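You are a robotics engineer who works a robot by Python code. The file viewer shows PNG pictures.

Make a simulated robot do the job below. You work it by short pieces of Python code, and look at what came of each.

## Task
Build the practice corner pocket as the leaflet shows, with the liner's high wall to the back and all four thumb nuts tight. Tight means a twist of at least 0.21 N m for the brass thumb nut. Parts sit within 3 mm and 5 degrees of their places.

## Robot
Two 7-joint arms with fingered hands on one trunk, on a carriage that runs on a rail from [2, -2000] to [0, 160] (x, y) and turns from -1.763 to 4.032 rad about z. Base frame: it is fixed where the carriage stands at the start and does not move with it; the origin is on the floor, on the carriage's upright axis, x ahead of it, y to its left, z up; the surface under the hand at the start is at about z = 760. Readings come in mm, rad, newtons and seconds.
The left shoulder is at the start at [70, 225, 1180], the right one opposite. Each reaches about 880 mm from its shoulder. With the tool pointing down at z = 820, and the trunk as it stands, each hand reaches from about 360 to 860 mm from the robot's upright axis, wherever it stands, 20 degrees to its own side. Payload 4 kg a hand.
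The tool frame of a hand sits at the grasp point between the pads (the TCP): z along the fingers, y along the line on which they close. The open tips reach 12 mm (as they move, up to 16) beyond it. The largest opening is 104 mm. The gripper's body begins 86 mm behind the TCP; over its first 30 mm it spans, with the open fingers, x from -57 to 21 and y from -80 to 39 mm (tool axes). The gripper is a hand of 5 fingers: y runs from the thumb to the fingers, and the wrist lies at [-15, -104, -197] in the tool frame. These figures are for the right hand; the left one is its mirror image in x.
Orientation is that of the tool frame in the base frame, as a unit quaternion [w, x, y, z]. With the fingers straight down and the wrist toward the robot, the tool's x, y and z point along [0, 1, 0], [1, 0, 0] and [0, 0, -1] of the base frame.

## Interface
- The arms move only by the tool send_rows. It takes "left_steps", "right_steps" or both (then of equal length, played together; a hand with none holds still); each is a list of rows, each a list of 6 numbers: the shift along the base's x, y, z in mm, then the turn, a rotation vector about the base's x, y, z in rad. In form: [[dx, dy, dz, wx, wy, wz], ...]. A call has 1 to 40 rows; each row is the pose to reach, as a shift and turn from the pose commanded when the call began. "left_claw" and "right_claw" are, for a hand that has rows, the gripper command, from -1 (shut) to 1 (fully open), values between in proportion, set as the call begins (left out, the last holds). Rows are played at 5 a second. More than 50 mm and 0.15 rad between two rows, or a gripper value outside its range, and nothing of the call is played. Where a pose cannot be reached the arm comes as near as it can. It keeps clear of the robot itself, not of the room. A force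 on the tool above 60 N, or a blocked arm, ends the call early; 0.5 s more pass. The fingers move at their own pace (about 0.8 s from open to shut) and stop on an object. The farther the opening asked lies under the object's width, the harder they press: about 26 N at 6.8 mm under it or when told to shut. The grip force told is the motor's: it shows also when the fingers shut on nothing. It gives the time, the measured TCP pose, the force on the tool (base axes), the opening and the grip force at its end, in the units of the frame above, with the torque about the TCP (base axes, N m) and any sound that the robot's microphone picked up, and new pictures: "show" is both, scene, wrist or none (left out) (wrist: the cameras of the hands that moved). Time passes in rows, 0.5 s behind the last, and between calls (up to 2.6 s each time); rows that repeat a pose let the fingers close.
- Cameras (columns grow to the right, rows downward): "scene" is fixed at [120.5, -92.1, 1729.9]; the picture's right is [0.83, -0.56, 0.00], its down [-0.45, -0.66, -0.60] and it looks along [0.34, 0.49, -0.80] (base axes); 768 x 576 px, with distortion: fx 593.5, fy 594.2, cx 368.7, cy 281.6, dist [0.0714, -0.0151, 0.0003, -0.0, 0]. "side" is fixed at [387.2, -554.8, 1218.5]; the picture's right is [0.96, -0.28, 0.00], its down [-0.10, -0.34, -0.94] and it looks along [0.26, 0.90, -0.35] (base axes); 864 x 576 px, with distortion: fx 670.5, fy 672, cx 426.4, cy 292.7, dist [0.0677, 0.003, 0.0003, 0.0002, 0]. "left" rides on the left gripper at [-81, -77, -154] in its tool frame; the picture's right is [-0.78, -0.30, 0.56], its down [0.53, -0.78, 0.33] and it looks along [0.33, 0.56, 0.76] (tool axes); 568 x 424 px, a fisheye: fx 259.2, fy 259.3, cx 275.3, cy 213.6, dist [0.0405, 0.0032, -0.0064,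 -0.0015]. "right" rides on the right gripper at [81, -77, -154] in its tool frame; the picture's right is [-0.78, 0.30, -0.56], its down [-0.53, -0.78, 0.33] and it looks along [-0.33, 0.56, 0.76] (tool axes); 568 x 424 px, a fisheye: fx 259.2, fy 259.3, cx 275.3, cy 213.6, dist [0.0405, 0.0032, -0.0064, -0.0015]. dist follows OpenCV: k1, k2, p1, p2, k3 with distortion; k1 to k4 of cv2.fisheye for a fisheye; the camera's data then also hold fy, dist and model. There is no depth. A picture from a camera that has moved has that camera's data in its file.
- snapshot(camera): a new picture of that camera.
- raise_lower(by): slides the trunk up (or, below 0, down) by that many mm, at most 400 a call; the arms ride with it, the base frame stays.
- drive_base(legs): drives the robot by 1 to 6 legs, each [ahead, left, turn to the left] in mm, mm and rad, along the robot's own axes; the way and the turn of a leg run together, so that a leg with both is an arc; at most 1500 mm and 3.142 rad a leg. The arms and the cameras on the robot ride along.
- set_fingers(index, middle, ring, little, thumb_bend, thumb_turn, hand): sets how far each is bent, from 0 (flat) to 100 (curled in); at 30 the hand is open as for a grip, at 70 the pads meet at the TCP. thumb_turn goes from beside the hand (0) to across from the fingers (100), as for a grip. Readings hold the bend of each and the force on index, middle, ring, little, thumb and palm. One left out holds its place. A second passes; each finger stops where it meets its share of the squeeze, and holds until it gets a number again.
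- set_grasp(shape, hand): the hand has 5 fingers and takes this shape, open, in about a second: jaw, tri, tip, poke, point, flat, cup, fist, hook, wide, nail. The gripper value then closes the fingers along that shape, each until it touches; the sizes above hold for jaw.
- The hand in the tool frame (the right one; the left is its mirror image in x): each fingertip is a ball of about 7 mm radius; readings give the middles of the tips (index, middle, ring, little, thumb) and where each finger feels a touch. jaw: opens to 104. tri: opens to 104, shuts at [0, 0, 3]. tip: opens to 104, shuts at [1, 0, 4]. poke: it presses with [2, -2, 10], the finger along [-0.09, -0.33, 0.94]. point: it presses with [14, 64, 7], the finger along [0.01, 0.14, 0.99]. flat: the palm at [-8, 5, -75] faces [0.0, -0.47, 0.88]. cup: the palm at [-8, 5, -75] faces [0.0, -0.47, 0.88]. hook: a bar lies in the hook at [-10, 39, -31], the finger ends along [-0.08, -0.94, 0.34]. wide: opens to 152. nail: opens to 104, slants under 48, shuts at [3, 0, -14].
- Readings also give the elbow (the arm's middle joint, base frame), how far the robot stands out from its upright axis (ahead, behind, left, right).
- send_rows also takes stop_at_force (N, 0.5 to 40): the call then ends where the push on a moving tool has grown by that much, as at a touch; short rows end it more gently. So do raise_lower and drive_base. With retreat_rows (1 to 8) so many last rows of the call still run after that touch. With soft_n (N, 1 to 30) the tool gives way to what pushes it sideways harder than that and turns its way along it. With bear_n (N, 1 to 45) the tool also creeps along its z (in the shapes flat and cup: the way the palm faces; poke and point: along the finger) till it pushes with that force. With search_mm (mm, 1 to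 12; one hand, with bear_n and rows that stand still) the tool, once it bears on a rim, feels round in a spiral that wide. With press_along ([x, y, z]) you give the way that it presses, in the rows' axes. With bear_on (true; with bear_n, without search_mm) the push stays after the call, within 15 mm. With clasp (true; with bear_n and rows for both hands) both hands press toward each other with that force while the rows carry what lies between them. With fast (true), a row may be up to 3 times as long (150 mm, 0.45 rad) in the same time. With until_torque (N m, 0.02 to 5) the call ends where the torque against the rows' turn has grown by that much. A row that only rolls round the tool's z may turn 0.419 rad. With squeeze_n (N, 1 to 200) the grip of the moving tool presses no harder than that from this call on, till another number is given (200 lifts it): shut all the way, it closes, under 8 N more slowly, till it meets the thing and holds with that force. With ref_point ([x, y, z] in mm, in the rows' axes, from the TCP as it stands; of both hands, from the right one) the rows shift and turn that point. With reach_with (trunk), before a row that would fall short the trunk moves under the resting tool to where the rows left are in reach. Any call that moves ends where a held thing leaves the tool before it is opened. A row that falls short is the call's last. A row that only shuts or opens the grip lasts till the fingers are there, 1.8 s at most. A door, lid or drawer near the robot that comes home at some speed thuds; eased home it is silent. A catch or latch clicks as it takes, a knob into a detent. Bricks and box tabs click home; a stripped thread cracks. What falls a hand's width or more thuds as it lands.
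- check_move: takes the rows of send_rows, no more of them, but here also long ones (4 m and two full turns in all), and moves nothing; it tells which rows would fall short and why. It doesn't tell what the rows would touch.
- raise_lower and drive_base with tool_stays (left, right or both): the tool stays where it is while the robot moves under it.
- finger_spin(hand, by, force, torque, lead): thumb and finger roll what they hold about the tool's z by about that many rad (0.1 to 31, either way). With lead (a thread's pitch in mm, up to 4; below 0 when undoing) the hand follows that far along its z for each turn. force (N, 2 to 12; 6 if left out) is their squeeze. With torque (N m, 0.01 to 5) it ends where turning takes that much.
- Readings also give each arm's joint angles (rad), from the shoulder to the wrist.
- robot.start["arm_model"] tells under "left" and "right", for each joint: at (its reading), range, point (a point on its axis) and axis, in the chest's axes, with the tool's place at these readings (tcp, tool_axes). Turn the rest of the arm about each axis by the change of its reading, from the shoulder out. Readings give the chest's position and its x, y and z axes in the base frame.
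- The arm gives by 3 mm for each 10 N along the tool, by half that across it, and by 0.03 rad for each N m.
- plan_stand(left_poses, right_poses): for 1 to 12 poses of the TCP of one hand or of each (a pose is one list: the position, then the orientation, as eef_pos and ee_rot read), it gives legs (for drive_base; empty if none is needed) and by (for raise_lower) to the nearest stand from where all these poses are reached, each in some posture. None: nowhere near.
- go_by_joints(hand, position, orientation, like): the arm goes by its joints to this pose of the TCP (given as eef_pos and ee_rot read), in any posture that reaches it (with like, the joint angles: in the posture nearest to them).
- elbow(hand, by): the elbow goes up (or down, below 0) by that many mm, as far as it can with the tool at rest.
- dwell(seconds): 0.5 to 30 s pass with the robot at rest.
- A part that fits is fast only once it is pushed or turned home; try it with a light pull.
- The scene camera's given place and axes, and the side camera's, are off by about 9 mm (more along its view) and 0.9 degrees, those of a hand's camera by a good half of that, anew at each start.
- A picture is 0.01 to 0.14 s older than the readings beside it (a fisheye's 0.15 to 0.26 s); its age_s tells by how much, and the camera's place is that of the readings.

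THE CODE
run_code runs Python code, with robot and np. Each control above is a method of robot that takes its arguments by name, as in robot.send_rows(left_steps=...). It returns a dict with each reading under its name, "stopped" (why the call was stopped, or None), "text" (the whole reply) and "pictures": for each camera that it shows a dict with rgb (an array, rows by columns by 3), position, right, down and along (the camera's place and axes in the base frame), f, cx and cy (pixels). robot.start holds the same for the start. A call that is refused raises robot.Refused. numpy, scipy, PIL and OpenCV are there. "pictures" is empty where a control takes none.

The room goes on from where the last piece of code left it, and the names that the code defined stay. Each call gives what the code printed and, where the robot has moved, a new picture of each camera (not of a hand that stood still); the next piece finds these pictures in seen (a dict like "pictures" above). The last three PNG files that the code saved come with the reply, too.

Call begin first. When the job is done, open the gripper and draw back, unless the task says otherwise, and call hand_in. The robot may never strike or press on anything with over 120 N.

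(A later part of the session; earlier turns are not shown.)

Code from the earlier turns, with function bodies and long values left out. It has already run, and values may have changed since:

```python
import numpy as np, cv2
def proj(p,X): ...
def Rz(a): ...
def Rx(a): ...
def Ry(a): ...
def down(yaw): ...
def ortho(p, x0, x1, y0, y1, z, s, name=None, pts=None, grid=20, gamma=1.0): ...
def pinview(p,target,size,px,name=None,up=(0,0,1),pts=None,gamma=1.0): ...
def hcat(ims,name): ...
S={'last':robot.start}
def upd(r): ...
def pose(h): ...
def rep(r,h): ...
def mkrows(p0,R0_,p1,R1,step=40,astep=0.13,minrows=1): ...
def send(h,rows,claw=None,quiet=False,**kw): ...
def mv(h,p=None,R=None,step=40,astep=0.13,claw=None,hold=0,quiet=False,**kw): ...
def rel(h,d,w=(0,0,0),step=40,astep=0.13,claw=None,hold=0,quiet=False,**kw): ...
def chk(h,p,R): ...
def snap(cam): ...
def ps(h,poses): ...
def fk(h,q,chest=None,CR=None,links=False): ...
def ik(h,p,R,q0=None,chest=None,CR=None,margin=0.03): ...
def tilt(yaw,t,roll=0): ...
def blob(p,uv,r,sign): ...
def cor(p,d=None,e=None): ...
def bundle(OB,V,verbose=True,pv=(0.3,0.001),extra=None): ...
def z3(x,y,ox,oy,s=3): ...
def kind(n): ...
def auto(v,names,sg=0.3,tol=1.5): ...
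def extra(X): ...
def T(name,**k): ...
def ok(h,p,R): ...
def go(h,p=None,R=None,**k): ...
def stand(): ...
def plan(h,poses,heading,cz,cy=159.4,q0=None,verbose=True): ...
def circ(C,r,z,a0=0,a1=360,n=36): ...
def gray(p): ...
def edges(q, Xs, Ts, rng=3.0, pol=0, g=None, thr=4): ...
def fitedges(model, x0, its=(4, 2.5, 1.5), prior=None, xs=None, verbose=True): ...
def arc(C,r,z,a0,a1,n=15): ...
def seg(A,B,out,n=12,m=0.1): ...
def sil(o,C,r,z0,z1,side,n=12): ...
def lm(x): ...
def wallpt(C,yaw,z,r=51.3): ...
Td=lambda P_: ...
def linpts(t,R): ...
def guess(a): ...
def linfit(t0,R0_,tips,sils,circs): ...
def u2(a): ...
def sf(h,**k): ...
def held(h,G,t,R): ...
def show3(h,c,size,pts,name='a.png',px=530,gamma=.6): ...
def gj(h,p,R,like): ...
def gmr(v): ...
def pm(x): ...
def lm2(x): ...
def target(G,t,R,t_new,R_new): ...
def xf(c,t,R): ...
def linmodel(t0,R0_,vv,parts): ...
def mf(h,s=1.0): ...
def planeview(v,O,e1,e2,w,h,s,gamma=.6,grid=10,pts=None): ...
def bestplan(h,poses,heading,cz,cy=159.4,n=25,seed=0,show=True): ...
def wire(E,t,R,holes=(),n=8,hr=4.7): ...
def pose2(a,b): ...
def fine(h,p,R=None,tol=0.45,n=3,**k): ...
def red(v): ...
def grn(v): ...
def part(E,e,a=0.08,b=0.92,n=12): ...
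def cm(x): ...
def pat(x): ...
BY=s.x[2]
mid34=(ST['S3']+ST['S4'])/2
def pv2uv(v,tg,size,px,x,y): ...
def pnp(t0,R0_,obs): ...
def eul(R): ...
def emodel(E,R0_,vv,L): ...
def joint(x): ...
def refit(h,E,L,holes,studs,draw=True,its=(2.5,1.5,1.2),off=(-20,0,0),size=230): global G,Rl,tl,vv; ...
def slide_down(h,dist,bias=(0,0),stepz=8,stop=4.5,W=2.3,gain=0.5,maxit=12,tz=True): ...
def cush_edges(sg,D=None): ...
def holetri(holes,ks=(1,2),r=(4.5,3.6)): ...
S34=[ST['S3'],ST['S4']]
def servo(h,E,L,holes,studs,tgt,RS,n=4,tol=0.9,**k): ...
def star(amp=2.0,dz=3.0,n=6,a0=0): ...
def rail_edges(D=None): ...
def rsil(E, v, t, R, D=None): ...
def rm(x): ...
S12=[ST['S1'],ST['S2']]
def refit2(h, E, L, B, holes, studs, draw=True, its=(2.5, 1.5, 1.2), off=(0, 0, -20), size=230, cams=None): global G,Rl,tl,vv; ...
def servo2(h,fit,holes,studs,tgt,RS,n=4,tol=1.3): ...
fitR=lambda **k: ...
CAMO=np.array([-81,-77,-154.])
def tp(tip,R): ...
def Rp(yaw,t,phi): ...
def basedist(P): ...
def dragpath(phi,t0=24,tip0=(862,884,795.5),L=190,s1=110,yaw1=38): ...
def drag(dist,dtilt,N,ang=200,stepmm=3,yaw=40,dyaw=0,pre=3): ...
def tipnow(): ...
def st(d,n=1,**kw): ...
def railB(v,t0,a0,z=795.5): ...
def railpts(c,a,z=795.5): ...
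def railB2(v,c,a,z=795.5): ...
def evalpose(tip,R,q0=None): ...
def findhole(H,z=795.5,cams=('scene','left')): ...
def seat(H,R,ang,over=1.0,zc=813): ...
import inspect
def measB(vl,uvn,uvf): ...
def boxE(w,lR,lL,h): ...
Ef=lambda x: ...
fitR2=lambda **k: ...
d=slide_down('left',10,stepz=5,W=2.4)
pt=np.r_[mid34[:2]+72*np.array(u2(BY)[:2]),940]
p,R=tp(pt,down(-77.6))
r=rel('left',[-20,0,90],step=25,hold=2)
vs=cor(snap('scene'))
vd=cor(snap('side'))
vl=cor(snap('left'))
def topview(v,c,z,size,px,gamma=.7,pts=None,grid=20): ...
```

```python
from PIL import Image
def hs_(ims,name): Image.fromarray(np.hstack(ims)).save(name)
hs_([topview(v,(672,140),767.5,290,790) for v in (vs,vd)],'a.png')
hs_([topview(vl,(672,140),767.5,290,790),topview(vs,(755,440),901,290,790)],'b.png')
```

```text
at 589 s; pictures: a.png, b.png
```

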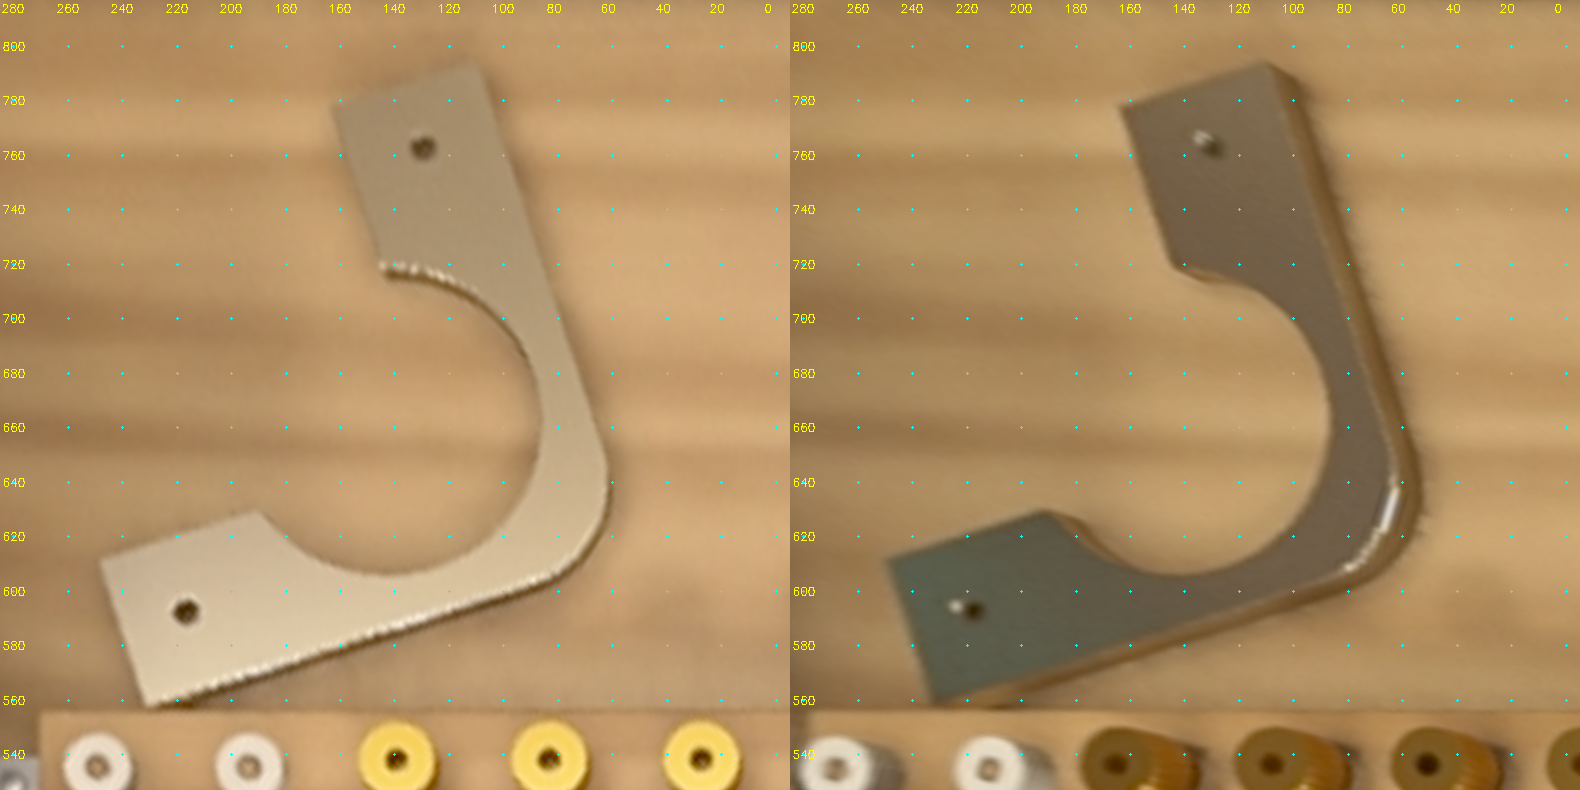

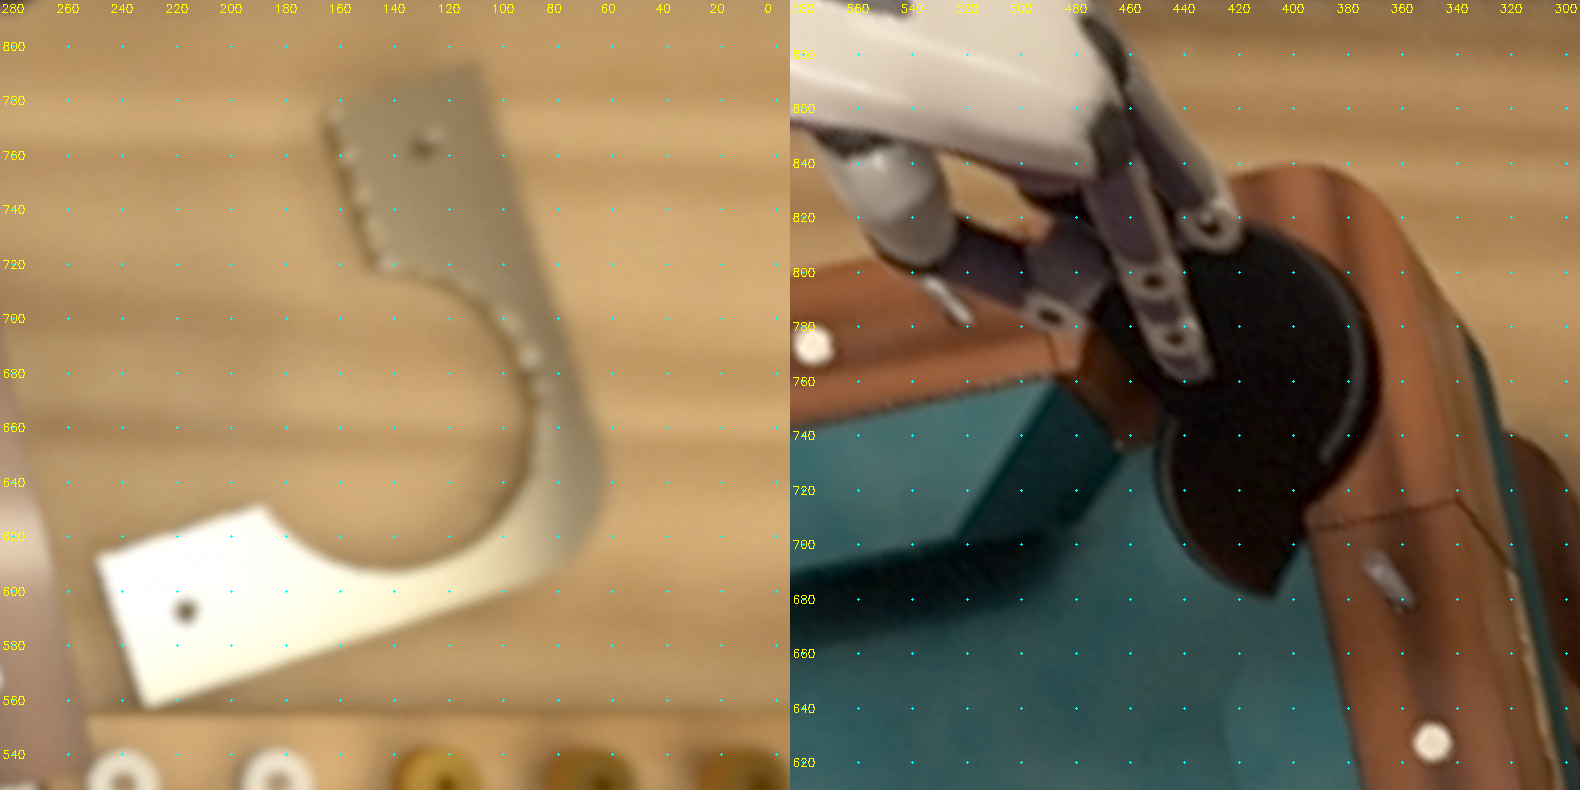

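```python
# plate frame: origin inner corner, top face; x along arm 2 (P2), y along arm 1 (P1)
def plate_edges(w=56,l=132.8,cc=17,rc=56.5,ro=35,th=6.3):
    E={}
    def S_(A,B,o,n=14): return seg(A,B,o,n,0.08)
    xi=cc+np.sqrt(rc**2-cc**2)
    for z,s in ((0,'t'),(-th,'b')):
        E[s+'o2']=S_([-w+ro,-w,z],[l,-w,z],[0,-1,0],24); E[s+'e2']=S_([l,-w,z],[l,0,z],[1,0,0]); E[s+'i2']=S_([xi,0,z],[l,0,z],[0,1,0])
        E[s+'o1']=S_([-w,-w+ro,z],[-w,l,z],[-1,0,0],24); E[s+'e1']=S_([-w,l,z],[0,l,z],[0,1,0]); E[s+'i1']=S_([0,xi,z],[0,l,z],[-1*-1,0,0])
        for nm,a0,a1 in (('c1',112,170),('c2',170,225),('c3',225,280),('c4',280,338)):
            P_,T_,O_=arc((cc,cc),rc,z,a0,a1,12); E[s+nm]=(P_,T_,-O_)
        E[s+'r']=arc((-w+ro,-w+ro),ro,z,185,265,12)
    return E
P1=np.array([592.0,216.5,767.4]); P2=np.array([763.1,129.7,767.4])
aP=np.degrees(np.arctan2(*(P2-P1)[1::-1]))+45; RP=Rz(aP); HP=np.array([[107.8,-28,0],[-28,107.8,0]]); tP=(P1+P2)/2-RP@HP.mean(0); print(aP,tP)
def blue(v): return v['rgb'][...,2].astype(np.float32)
VP=[vs,vd,vl]
LP=[(0,'to2',-1,blue),(0,'ti2',-1,blue),(0,'ti1',-1,blue),(0,'te1',-1,blue),(0,'tc1',-1,blue),(0,'tc2',-1,blue),(0,'tc3',-1,blue),(0,'bo1',1,red),
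    (1,'ti2',1,red),(1,'te2',1,red),(1,'ti1',1,red),(1,'te1',1,red),(1,'tc2',1,red),(1,'tc3',1,red),(1,'bo2',1,red),(1,'br',1,red),(1,'bo1',1,red),(2,'to1',-1,blue),(2,'te1',-1,blue),(2,'tc1',-1,blue)]
def pmodel(x):
    R=Rz(x[3]); E=plate_edges(*x[4:10]); return [(VP[k],*xf(E[e],x[:3],R),pol,c(VP[k])) for k,e,pol,c in LP]
xP=fitedges(pmodel,np.r_[tP,aP,56,132.8,17,56.5,35,6.3],its=(2.5,1.8,1.3),prior=[3,3,1,1,2,2,2,2,5,1])
E=plate_edges(*xP[4:10]); pts=np.concatenate([E[k][0] for k in E if k[0]=='t'])@Rz(xP[3]).T+xP[:3]
hs_([topview(v,(672,140),xP[2],290,790,pts=pts,grid=0) for v in (vs,vd)],'a.png')
print('holes local',(np.array([P2,P1])-xP[:3])@Rz(xP[3]))
w,l,cc,rc,ro,th=xP[4:10]; g=np.arange(-60,140,.5); Xg,Yg=np.meshgrid(g,g)
m=(Xg>-w)&(Yg>-w)&(Xg<l)&(Yg<l)&((Xg<0)|(Yg<0))&(np.hypot(Xg-cc,Yg-cc)>rc)&~((Xg<ro-w)&(Yg<ro-w)&(np.hypot(Xg-ro+w,Yg-ro+w)>ro))
print('area',m.sum()/4,'com',Xg[m].mean(),'brass N',m.sum()/4*th*8.5e-6*9.81)
```

```text
18.101061113473108 [652.02 122.78 767.4 ]
fit [651.29 122.21 768.34  17.77  55.64 132.53  15.89  56.24  42.23   9.13] n 322 med 0.16 [(24, 0.12), (14, 0.37), (14, 0.11), (14, 0.11), (12, 0.31), (12, 0.09), (12, 0.17), (22, -0.48), (14, -0.15), (14, 0.13), (14, -0.18), (14, 0.08), (12, -0.19), (12, -0.04), (24, -0.09), (12, 0.06), (22, 0.24), (24, -0.02), (14, -0.42), (12, -0.47)]
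holes local [[108.76 -26.99  -0.94]
 [-27.68 107.88  -0.94]]
area 12049.75 com 16.858171331355422 brass N 9.177329710380421
at 589 s; pictures: a.png
```

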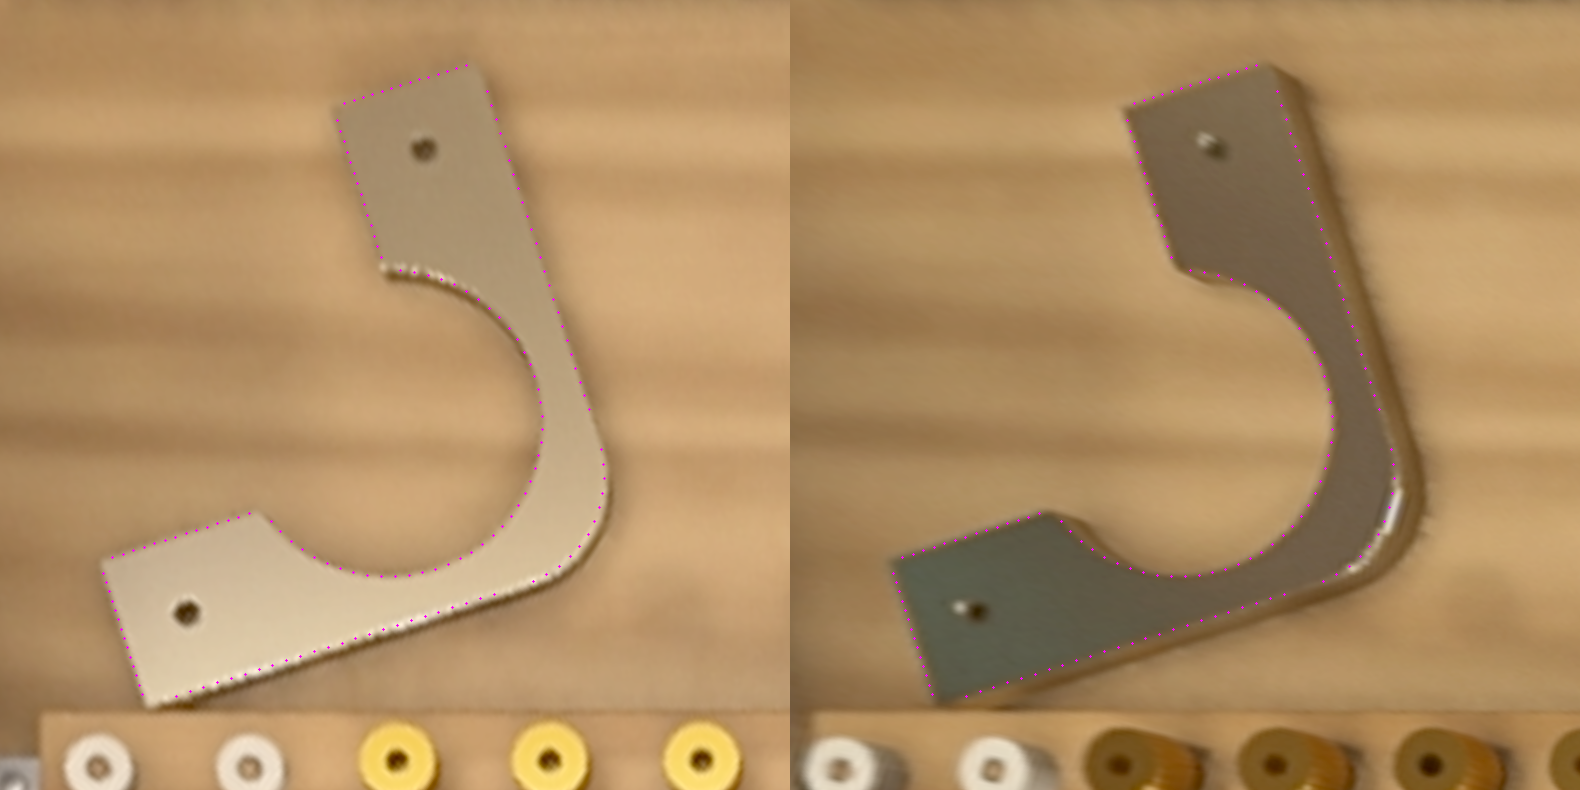

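```python
tP=np.array([651.3,122.3,768.3]); aP=17.9; RP=Rz(aP)
def basedist2(P):
    # whole assembly: bed 860, both rails/cushions/block 901 (liner 907), studs 920
    Rb=Rz(12.37)[:2,:2]; out=[]
    for p in P:
        l=Rb.T@(p[:2]-np.array([783,663.]))
        bx=lambda x0,x1,y0,y1,z:np.linalg.norm([max(x0-l[0],0,l[0]-x1),max(y0-l[1],0,l[1]-y1),max(p[2]-z,0)])
        out.append(min([bx(-303,3,-305,0,860),bx(-110,3,-305,0,905),bx(-303,3,-305,-195,905)]+[np.linalg.norm([p[0]-s[0],p[1]-s[1],max(p[2]-920,0)]) for s in list(S12)+list(S34)]))
    return np.array(out)
def leafdist(P):
    n=np.array([-(1035-761),0,950-815.]); n/=np.linalg.norm(n); return np.array([(p-np.array([815,0,761.]))@n for p in P])
def evalarm(h,p,R,q0=None,hd=None,cz=None,pr=True):
    c_,h_=stand(); hd=h_ if hd is None else hd; cz=c_[2] if cz is None else cz
    o=plan(h,[(p,R)],hd,cz,q0=np.array(S['last'][h+'_joint angles']) if q0 is None else q0,verbose=False)[0]
    L=fk(h,o[0],np.array([0,159.4,cz]),Rz(np.degrees(hd)),True)[2]; fa=np.linspace(L[3],L[5],12); cam=p+R@(CAMO*([1,1,1] if h=='left' else [-1,1,1]))
    if pr: print(h,'err %.1f %.3f'%o[1:],'q',o[0].round(2),'elbow',L[3].round(),'wrist',L[5].round(),'fore %.0f'%basedist2(fa).min(),'cam',cam.round(),'%.0f'%basedist2([cam])[0],'leaf %.0f'%leafdist([L[5],cam]).min())
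    return o[0],o[1],L
pg=tP+RP@[84,-28,0]; print(pg)
q=None
for z in (1000,900,772): q=evalarm('left',np.r_[pg[:2],z],down(aP-90),q)[0]
```

```text
[739.84 121.47 768.3 ]
left err 0.0 0.000 q [ 1.3   0.97 -0.96  1.29  1.59 -1.3  -0.45] elbow [ 496.  432. 1102.] wrist [ 722.  226. 1197.] fore 201 cam [ 639.  170. 1154.] 289 leaf 276
left err 0.0 0.000 q [ 1.12  0.98 -0.99  1.29  1.58 -1.11 -0.52] elbow [ 485.  440. 1066.] wrist [ 722.  226. 1097.] fore 160 cam [ 639.  170. 1054.] 209 leaf 232
left err 0.0 0.000 q [ 0.93  0.89 -1.01  1.15  1.6  -0.9  -0.68] elbow [ 475.  424. 1018.] wrist [722. 226. 969.] fore 77 cam [639. 170. 926.] 147 leaf 175
at 589 s; pictures: none, as the robot has not moved
```

```python
r=upd(robot.set_grasp(shape='jaw',hand='left'))
Rg=down(aP-90)
r=go('left',np.r_[pg[:2],1000],Rg,step=30,claw=0.33,hold=1,quiet=True)
r=go('left',np.r_[pg[:2],870],Rg,step=25,hold=1); print(r['left_elbow'],r['left_joint angles'],stand())
evalarm('left',np.r_[pg[:2],772],Rg)
r=go('left',np.r_[pg[:2],786],Rg,step=12,hold=3,stop_at_force=4); print(r['left_elbow'],r['left_fingertips'])
def tipsw(h):
    p,R=pose(h); return np.array(S['last'][h+'_fingertips'])@R.T+p
print((tipsw('left')-tP)@RP)
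vv=show3('left',pg,150,tipsw('left'))
```

```text
t=594.2 left p=[739.9 120.4 869.8] yaw,ry,rx=[-72.17   0.23   0.04] F=[0.8 0.  0.4] T=[ 0.   -0.01  0.02] w=70.7 g=0.1 ff=[0.1, 0.0, 0.0, 0.1, 0.0, 0.0] stop=None
   > left joints allow a turn about the tool's z of: [1.047, -3.142]
[481.7, 434.0, 1045.4] [1.026, 0.944, -0.92, 1.274, 1.531, -1.094, -0.541] (array([  -0.7,  159.2, 1146.2]), np.float64(-0.5688920562175176))
left err 0.0 0.000 q [ 0.88  0.87 -0.93  1.15  1.55 -0.93 -0.68] elbow [ 472.  422. 1009.] wrist [722. 226. 969.] fore 72 cam [639. 170. 926.] 147 leaf 175
t=598.3 left p=[739.  122.1 786.6] yaw,ry,rx=[-72.05   0.21   0.15] F=[-0.4  0.3  0.6] T=[ 0.01 -0.02  0.  ] w=70.7 g=0.1 ff=[0.0, 0.0, 0.1, 0.1, 0.0, 0.1] stop=None
   > left joints allow a turn about the tool's z of: [0.873, -2.967]
[476.1, 426.5, 1016.5] [[-4.9, 41.7, 4.5], [10.7, 41.7, 4.5], [28.9, 41.8, 0.2], [41.5, 43.8, -12.8], [0.3, -43.1, 2.9]]
[[ 78.54 -68.83  13.64]
 [ 94.14 -68.82  13.68]
 [112.33 -68.92  18.02]
 [124.89 -70.96  31.05]
 [ 83.67  15.96  15.56]]
at 598 s; pictures: scene, left, side, a.png
```

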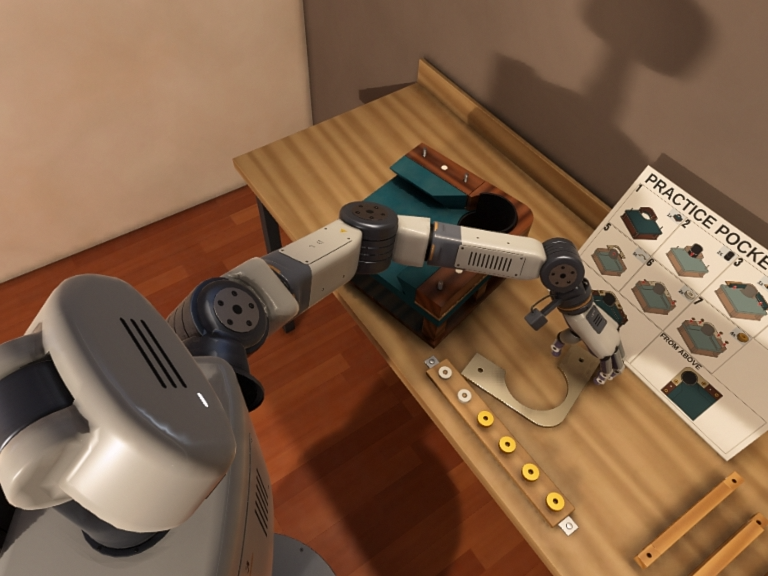

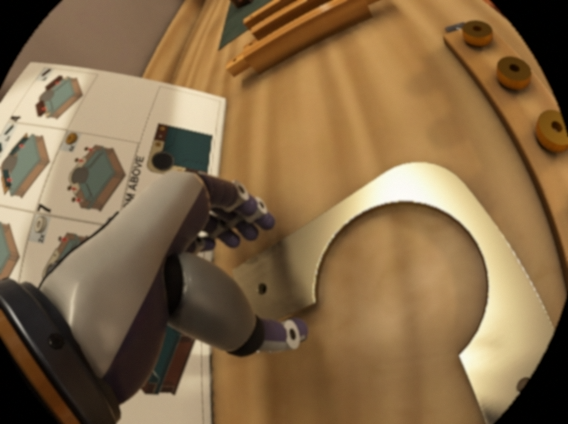

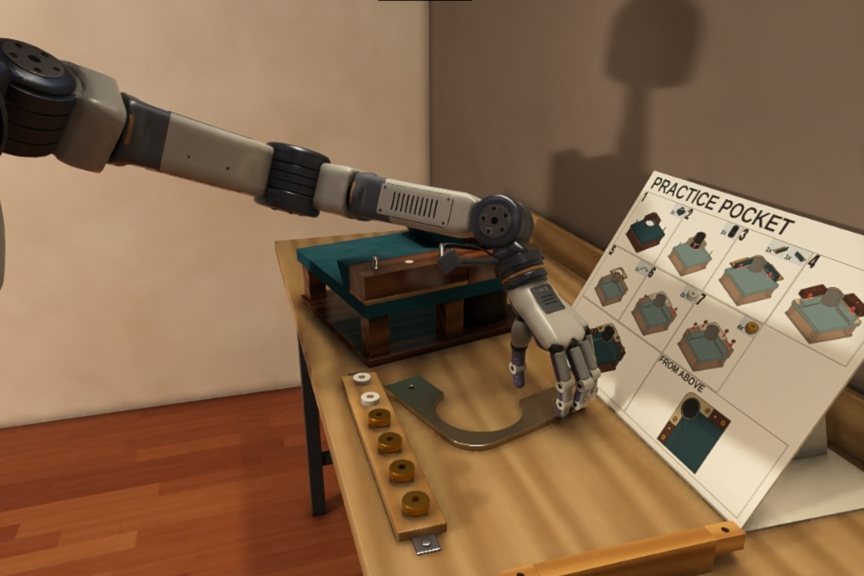

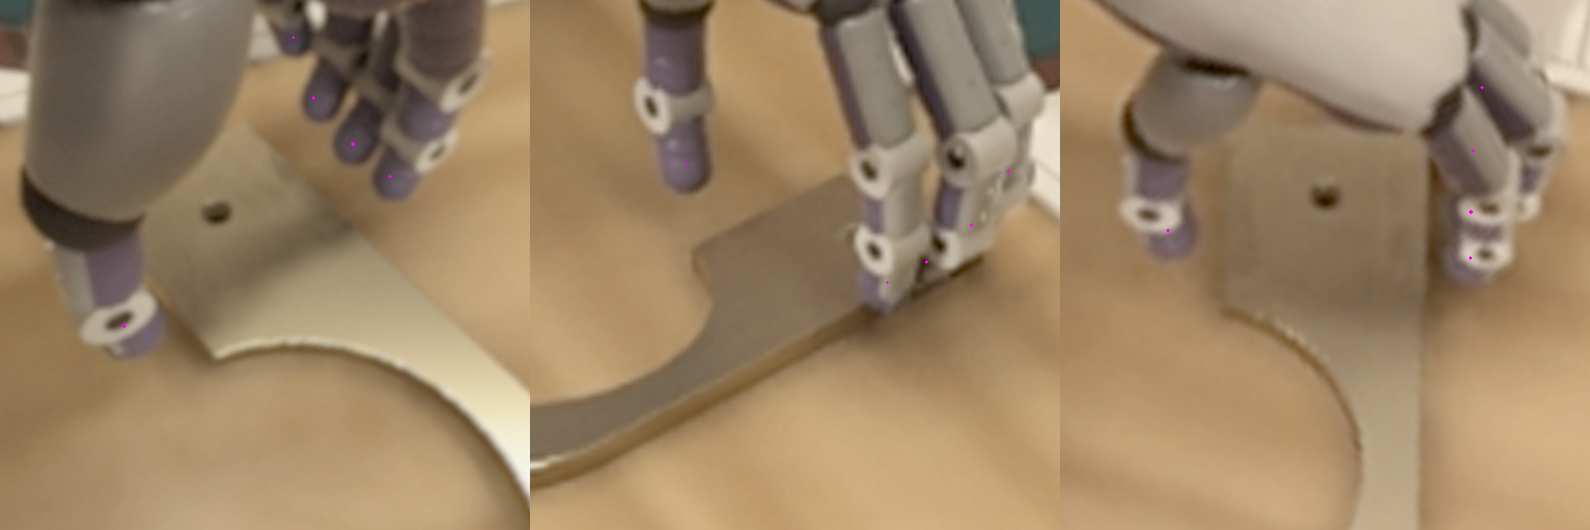

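```python
d=np.r_[np.array(u2(aP-90)[:2])*1.3,-18]
r=rel('left',d,step=1.5,stop_at_force=2.5); print(r.get('left_touch'),(tipsw('left')-tP)@RP)
mf('left',0.5)
r=send('left',[[0]*6]*7,claw=-0.6,squeeze_n=14); print(r.get('left_touch'),(tipsw('left')-tP)@RP)
for k in range(3):
    r=rel('left',[0,0,3],step=1.5,hold=1); mf('left',0.8)
vv=show3('left',pg,150,None)
```

```text
t=601.5 left p=[739.7 121.2 772.5] yaw,ry,rx=[-71.94  -0.08  -0.24] F=[-0.2  0.8  1.2] T=[-0.04 -0.01  0.02] w=71.1 g=0.0 ff=[0.0, 1.1, 0.0, 0.1, 0.1, 0.0] stop=stopped in row 13 (left hand): the force on the tool changed by as much as was asked; the commanded pose now lies on the row's line, as far along as the tool got
   > left joints allow a turn about the tool's z of: [0.698, -2.967]
   > stopped in row 13 (left hand): the force on the tool changed by as much as was asked; the commanded pose now lies on the row's line, as far along as the tool got
[None, [9.1, 40.7, 12.1], None, None, None] [[ 78.98 -69.94  -0.22]
 [ 94.58 -69.89  -0.29]
 [112.8  -69.94   3.93]
 [125.46 -71.88  16.88]
 [ 83.95  14.88   1.24]]
  mean F [-0.3, 0.35, 1.34] T [-0.05, -0.01, -0.02] p [739.8, 121.2, 772.3]
t=604.2 left p=[739.6 121.3 772.7] yaw,ry,rx=[-72.05   0.02  -0.11] F=[-0.3  0.5  2.4] T=[ 0.02 -0.01 -0.04] w=49.2 g=14.6 ff=[6.8, 4.4, 1.7, 0.0, 13.5, 0.1] stop=None
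   > left joints allow a turn about the tool's z of: [0.698, -2.967]
[[-6.5, 27.3, 5.2], [10.6, 27.2, 5.2], [27.7, 26.5, 4.8], None, [0.5, -30.2, 4.7]] [[ 77.74 -59.59   0.3 ]
 [ 95.33 -59.98  -0.03]
 [111.94 -56.67   4.54]
 [126.76 -55.96  16.11]
 [ 83.38   7.61   1.51]]
t=605.3 left p=[740.  120.4 778.1] yaw,ry,rx=[-72.06  -0.26   0.19] F=[-0.7 -0.2  5.5] T=[ 0.05 -0.02  0.01] w=42.7 g=12.4 ff=[4.7, 4.9, 0.0, 0.0, 10.4, 0.0] stop=None
   > left joints allow a turn about the tool's z of: [0.873, -2.967]
  mean F [0.15, 0.41, 4.92] T [-0.01, -0.02, 0.0] p [740.1, 120.2, 778.5]
t=607.0 left p=[739.7 120.5 778.6] yaw,ry,rx=[-72.05  -0.34  -0.05] F=[1.5 0.2 1.5] T=[-0.06 -0.02 -0.03] w=38.8 g=13.4 ff=[6.5, 6.2, 0.0, 0.1, 10.7, 0.0] stop=None
   > left joints allow a turn about the tool's z of: [0.873, -2.967]
  mean F [0.73, -0.15, 2.09] T [-0.06, -0.08, 0.02] p [739.7, 120.5, 778.6]
t=608.7 left p=[739.9 120.5 779.3] yaw,ry,rx=[-72.05  -0.32  -0.17] F=[ 0.6 -0.8 -1.7] T=[-0.11 -0.09  0.  ] w=38.6 g=14.3 ff=[5.4, 5.4, 0.0, 0.0, 9.9, 0.0] stop=None
   > left joints allow a turn about the tool's z of: [0.873, -2.967]
  mean F [-0.47, -0.04, -1.46] T [-0.09, -0.04, 0.02] p [740.1, 120.3, 779.7]
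at 609 s; pictures: scene, left, side, a.png
```

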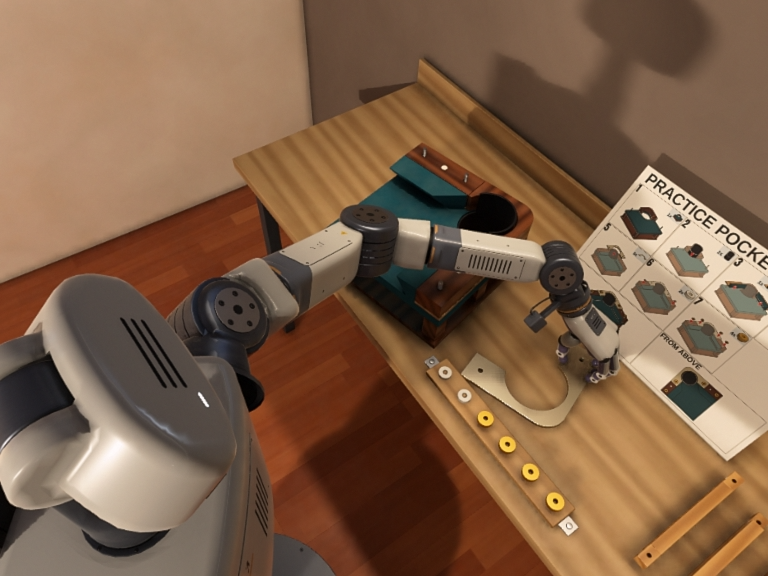

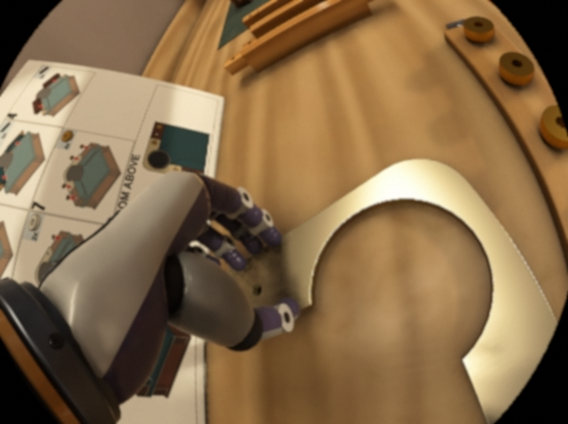

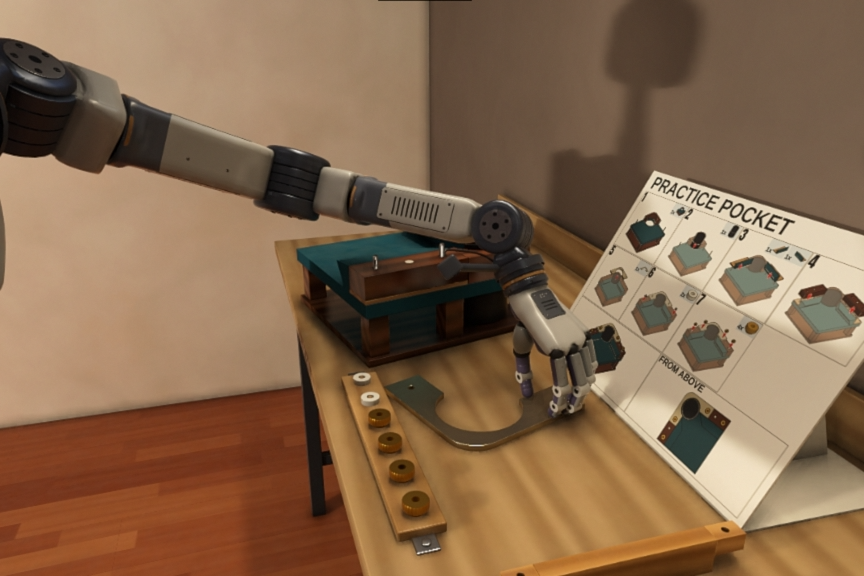

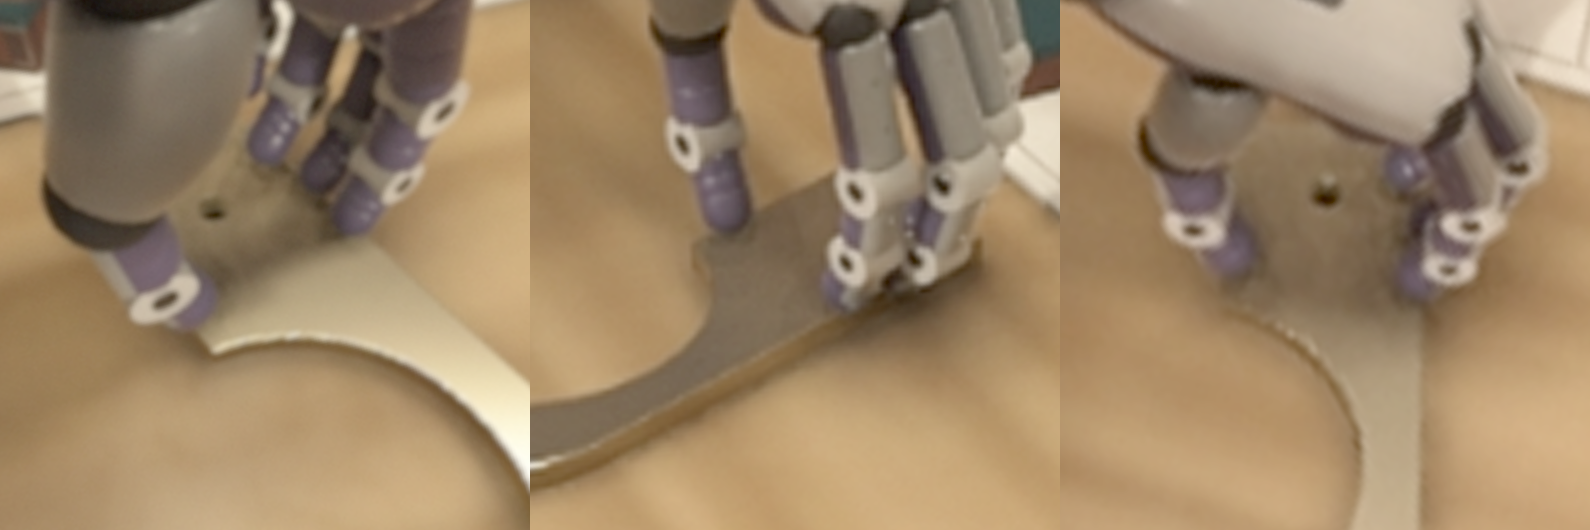

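```python
print(S['last'].get('left_touch'),S['last']['left_fingertips'])
for k in range(2):
    r=rel('left',[0,0,2],step=1,hold=1); F=mf('left',1.5); print(r.get('left_touch'))
vv=show3('left',pg,150,None)
```

```text
[[-9.0, 27.3, 11.6], [13.8, 27.3, 11.2], None, None, [5.7, -30.5, 11.5]] [[-6.5, 25.5, 3.7], [10.9, 29.0, 4.3], [28.2, 21.2, 0.5], [43.1, 23.7, -12.4], [0.4, -28.3, 2.9]]
t=610.1 left p=[740.7 121.8 781.1] yaw,ry,rx=[-72.05  -0.23  -0.04] F=[-1.  -0.6 -1.2] T=[-0.05 -0.09  0.03] w=38.8 g=14.3 ff=[5.0, 5.0, 0.0, 0.1, 9.6, 0.0] stop=None
   > left joints allow a turn about the tool's z of: [0.873, -2.967]
  mean F [-0.27, -0.29, -1.41] T [-0.08, -0.05, 0.01] p [740.8, 121.9, 781.0]
[[-10.4, 27.4, 11.4], [14.0, 26.6, 10.9], None, None, [6.2, -30.1, 10.7]]
t=612.3 left p=[739.9 121.8 783.1] yaw,ry,rx=[-72.05  -0.23  -0.04] F=[ 0.6  0.2 -1.1] T=[-0.1  -0.06 -0.05] w=38.8 g=14.1 ff=[4.9, 5.2, 0.0, 0.0, 9.5, 0.0] stop=None
   > left joints allow a turn about the tool's z of: [0.873, -2.967]
  mean F [-0.46, -0.13, -1.7] T [-0.11, -0.09, 0.0] p [740.0, 121.8, 783.5]
[[-10.2, 27.1, 11.8], [14.0, 27.6, 10.6], None, None, [6.6, -29.3, 11.3]]
at 614 s; pictures: scene, left, side, a.png
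```

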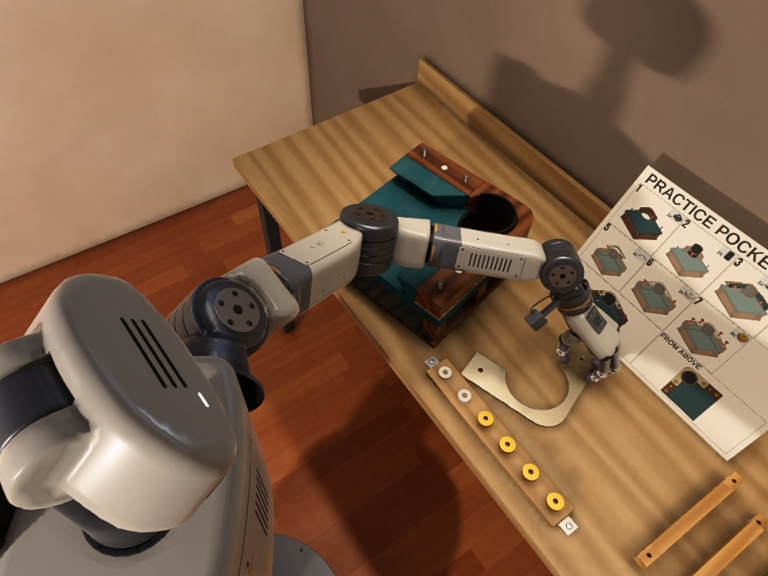

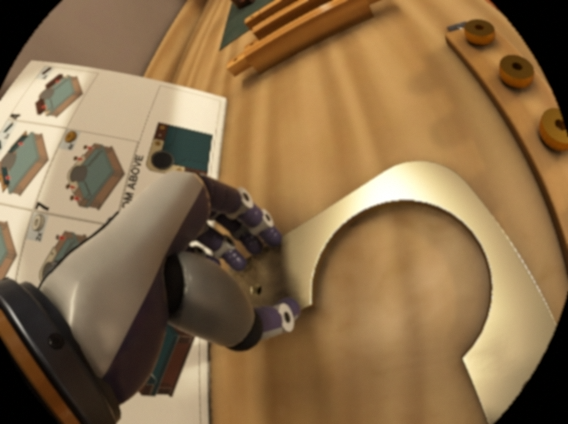

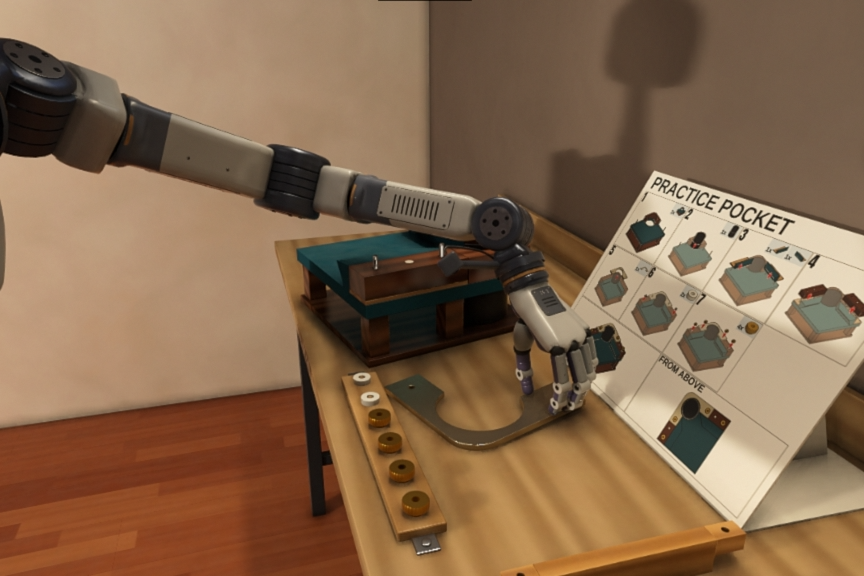

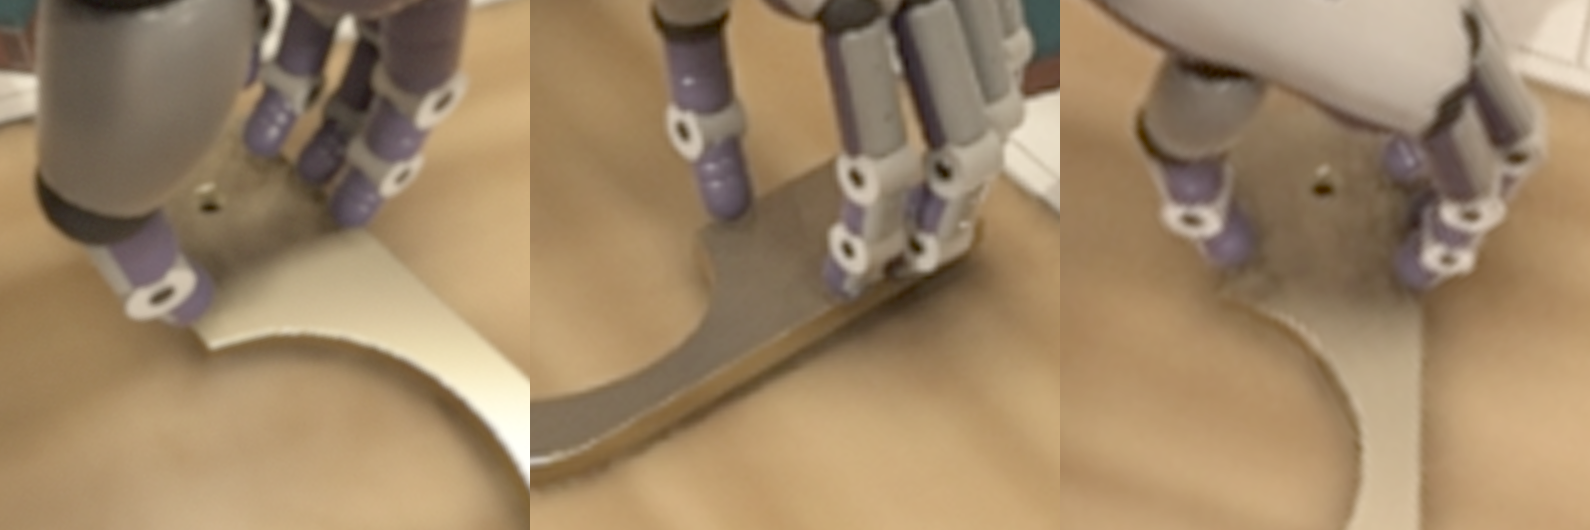

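```python
r=rel('left',[0,0,-7],step=1,stop_at_force=3); mf('left',0.5)
r=send('left',[[0]*6]*5,claw=0.35)
r=rel('left',[0,0,60],step=12,hold=1)
r=upd(robot.set_grasp(shape='nail',hand='left'))
NT={}
for c in (0.1,-0.1,-0.25,-0.45,-0.7,-1):
    r=send('left',[[0]*6]*3,claw=c,quiet=True,squeeze_n=5); print(c,r['left_grip_width'],r['left_fingertips'],r['left_bend']); NT[c]=r['left_fingertips']
r=send('left',[[0]*6]*3,claw=-0.25,quiet=True)
p,R=pose('left'); vv=show3('left',p,110,tipsw('left'))
```

```text
t=615.4 left p=[741.  119.9 778.4] yaw,ry,rx=[-72.05  -0.32  -0.17] F=[-0.7  0.8  0.8] T=[-0.11  0.05  0.  ] w=38.6 g=13.6 ff=[5.7, 4.0, 0.0, 0.1, 9.8, 0.1] stop=None
   > left joints allow a turn about the tool's z of: [0.873, -2.967]
  mean F [0.09, 0.53, 1.57] T [-0.09, -0.01, 0.0] p [741.0, 119.9, 778.3]
t=617.7 left p=[741.1 120.6 776.8] yaw,ry,rx=[-71.94  -0.1   -0.13] F=[-0.4 -0.5  0.5] T=[ 0.02 -0.01  0.02] w=69.9 g=0.1 ff=[0.0, 0.1, 0.0, 0.0, 0.0, 0.0] stop=None
   > left joints allow a turn about the tool's z of: [0.873, -2.967]
t=619.1 left p=[738.9 120.6 838.1] yaw,ry,rx=[-71.94  -0.1   -0.13] F=[ 0.3 -0.6 -0.1] T=[0.02 0.01 0.  ] w=69.9 g=0.0 ff=[0.1, 0.1, 0.0, 0.0, 0.0, 0.0] stop=None
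   > left joints allow a turn about the tool's z of: [1.047, -3.142]
0.1 56.8 [[-0.1, 36.9, -7.4], [8.6, -4.1, -46.6], [25.1, -6.7, -55.2], [35.9, -8.9, -61.9], [-0.1, -37.0, -7.6]] [52.0, 93.0, 95.0, 96.0, 38.0, 100.0]
-0.1 44.2 [[-0.9, 30.0, -14.3], [8.6, -4.1, -46.6], [25.1, -6.7, -55.2], [37.0, -8.0, -61.9], [-0.9, -31.4, -14.4]] [61.0, 93.0, 95.0, 96.0, 39.0, 100.0]
-0.25 39.8 [[-1.7, 26.7, -14.0], [8.6, -4.1, -46.6], [25.4, -7.3, -55.0], [36.2, -7.9, -62.0], [-1.0, -26.3, -15.5]] [65.0, 93.0, 95.0, 96.0, 43.0, 100.0]
-0.45 29.5 [[-1.9, 21.9, -14.5], [8.6, -4.1, -46.6], [25.4, -7.3, -55.0], [36.2, -7.9, -62.0], [-2.2, -21.4, -15.2]] [71.0, 93.0, 95.0, 96.0, 50.0, 100.0]
-0.7 15.2 [[-2.9, 14.3, -13.6], [9.2, -4.3, -48.2], [24.4, -7.4, -56.3], [36.2, -7.9, -62.0], [-2.9, -16.1, -15.4]] [73.0, 94.0, 96.0, 97.0, 50.0, 100.0]
-1 0.3 [[-3.9, 4.0, -14.5], [9.3, -4.0, -50.1], [25.4, -6.9, -57.7], [35.6, -8.0, -64.2], [-2.9, -8.1, -15.7]] [76.0, 95.0, 97.0, 98.0, 50.0, 100.0]
at 630 s; pictures: scene, left, side, a.png
```

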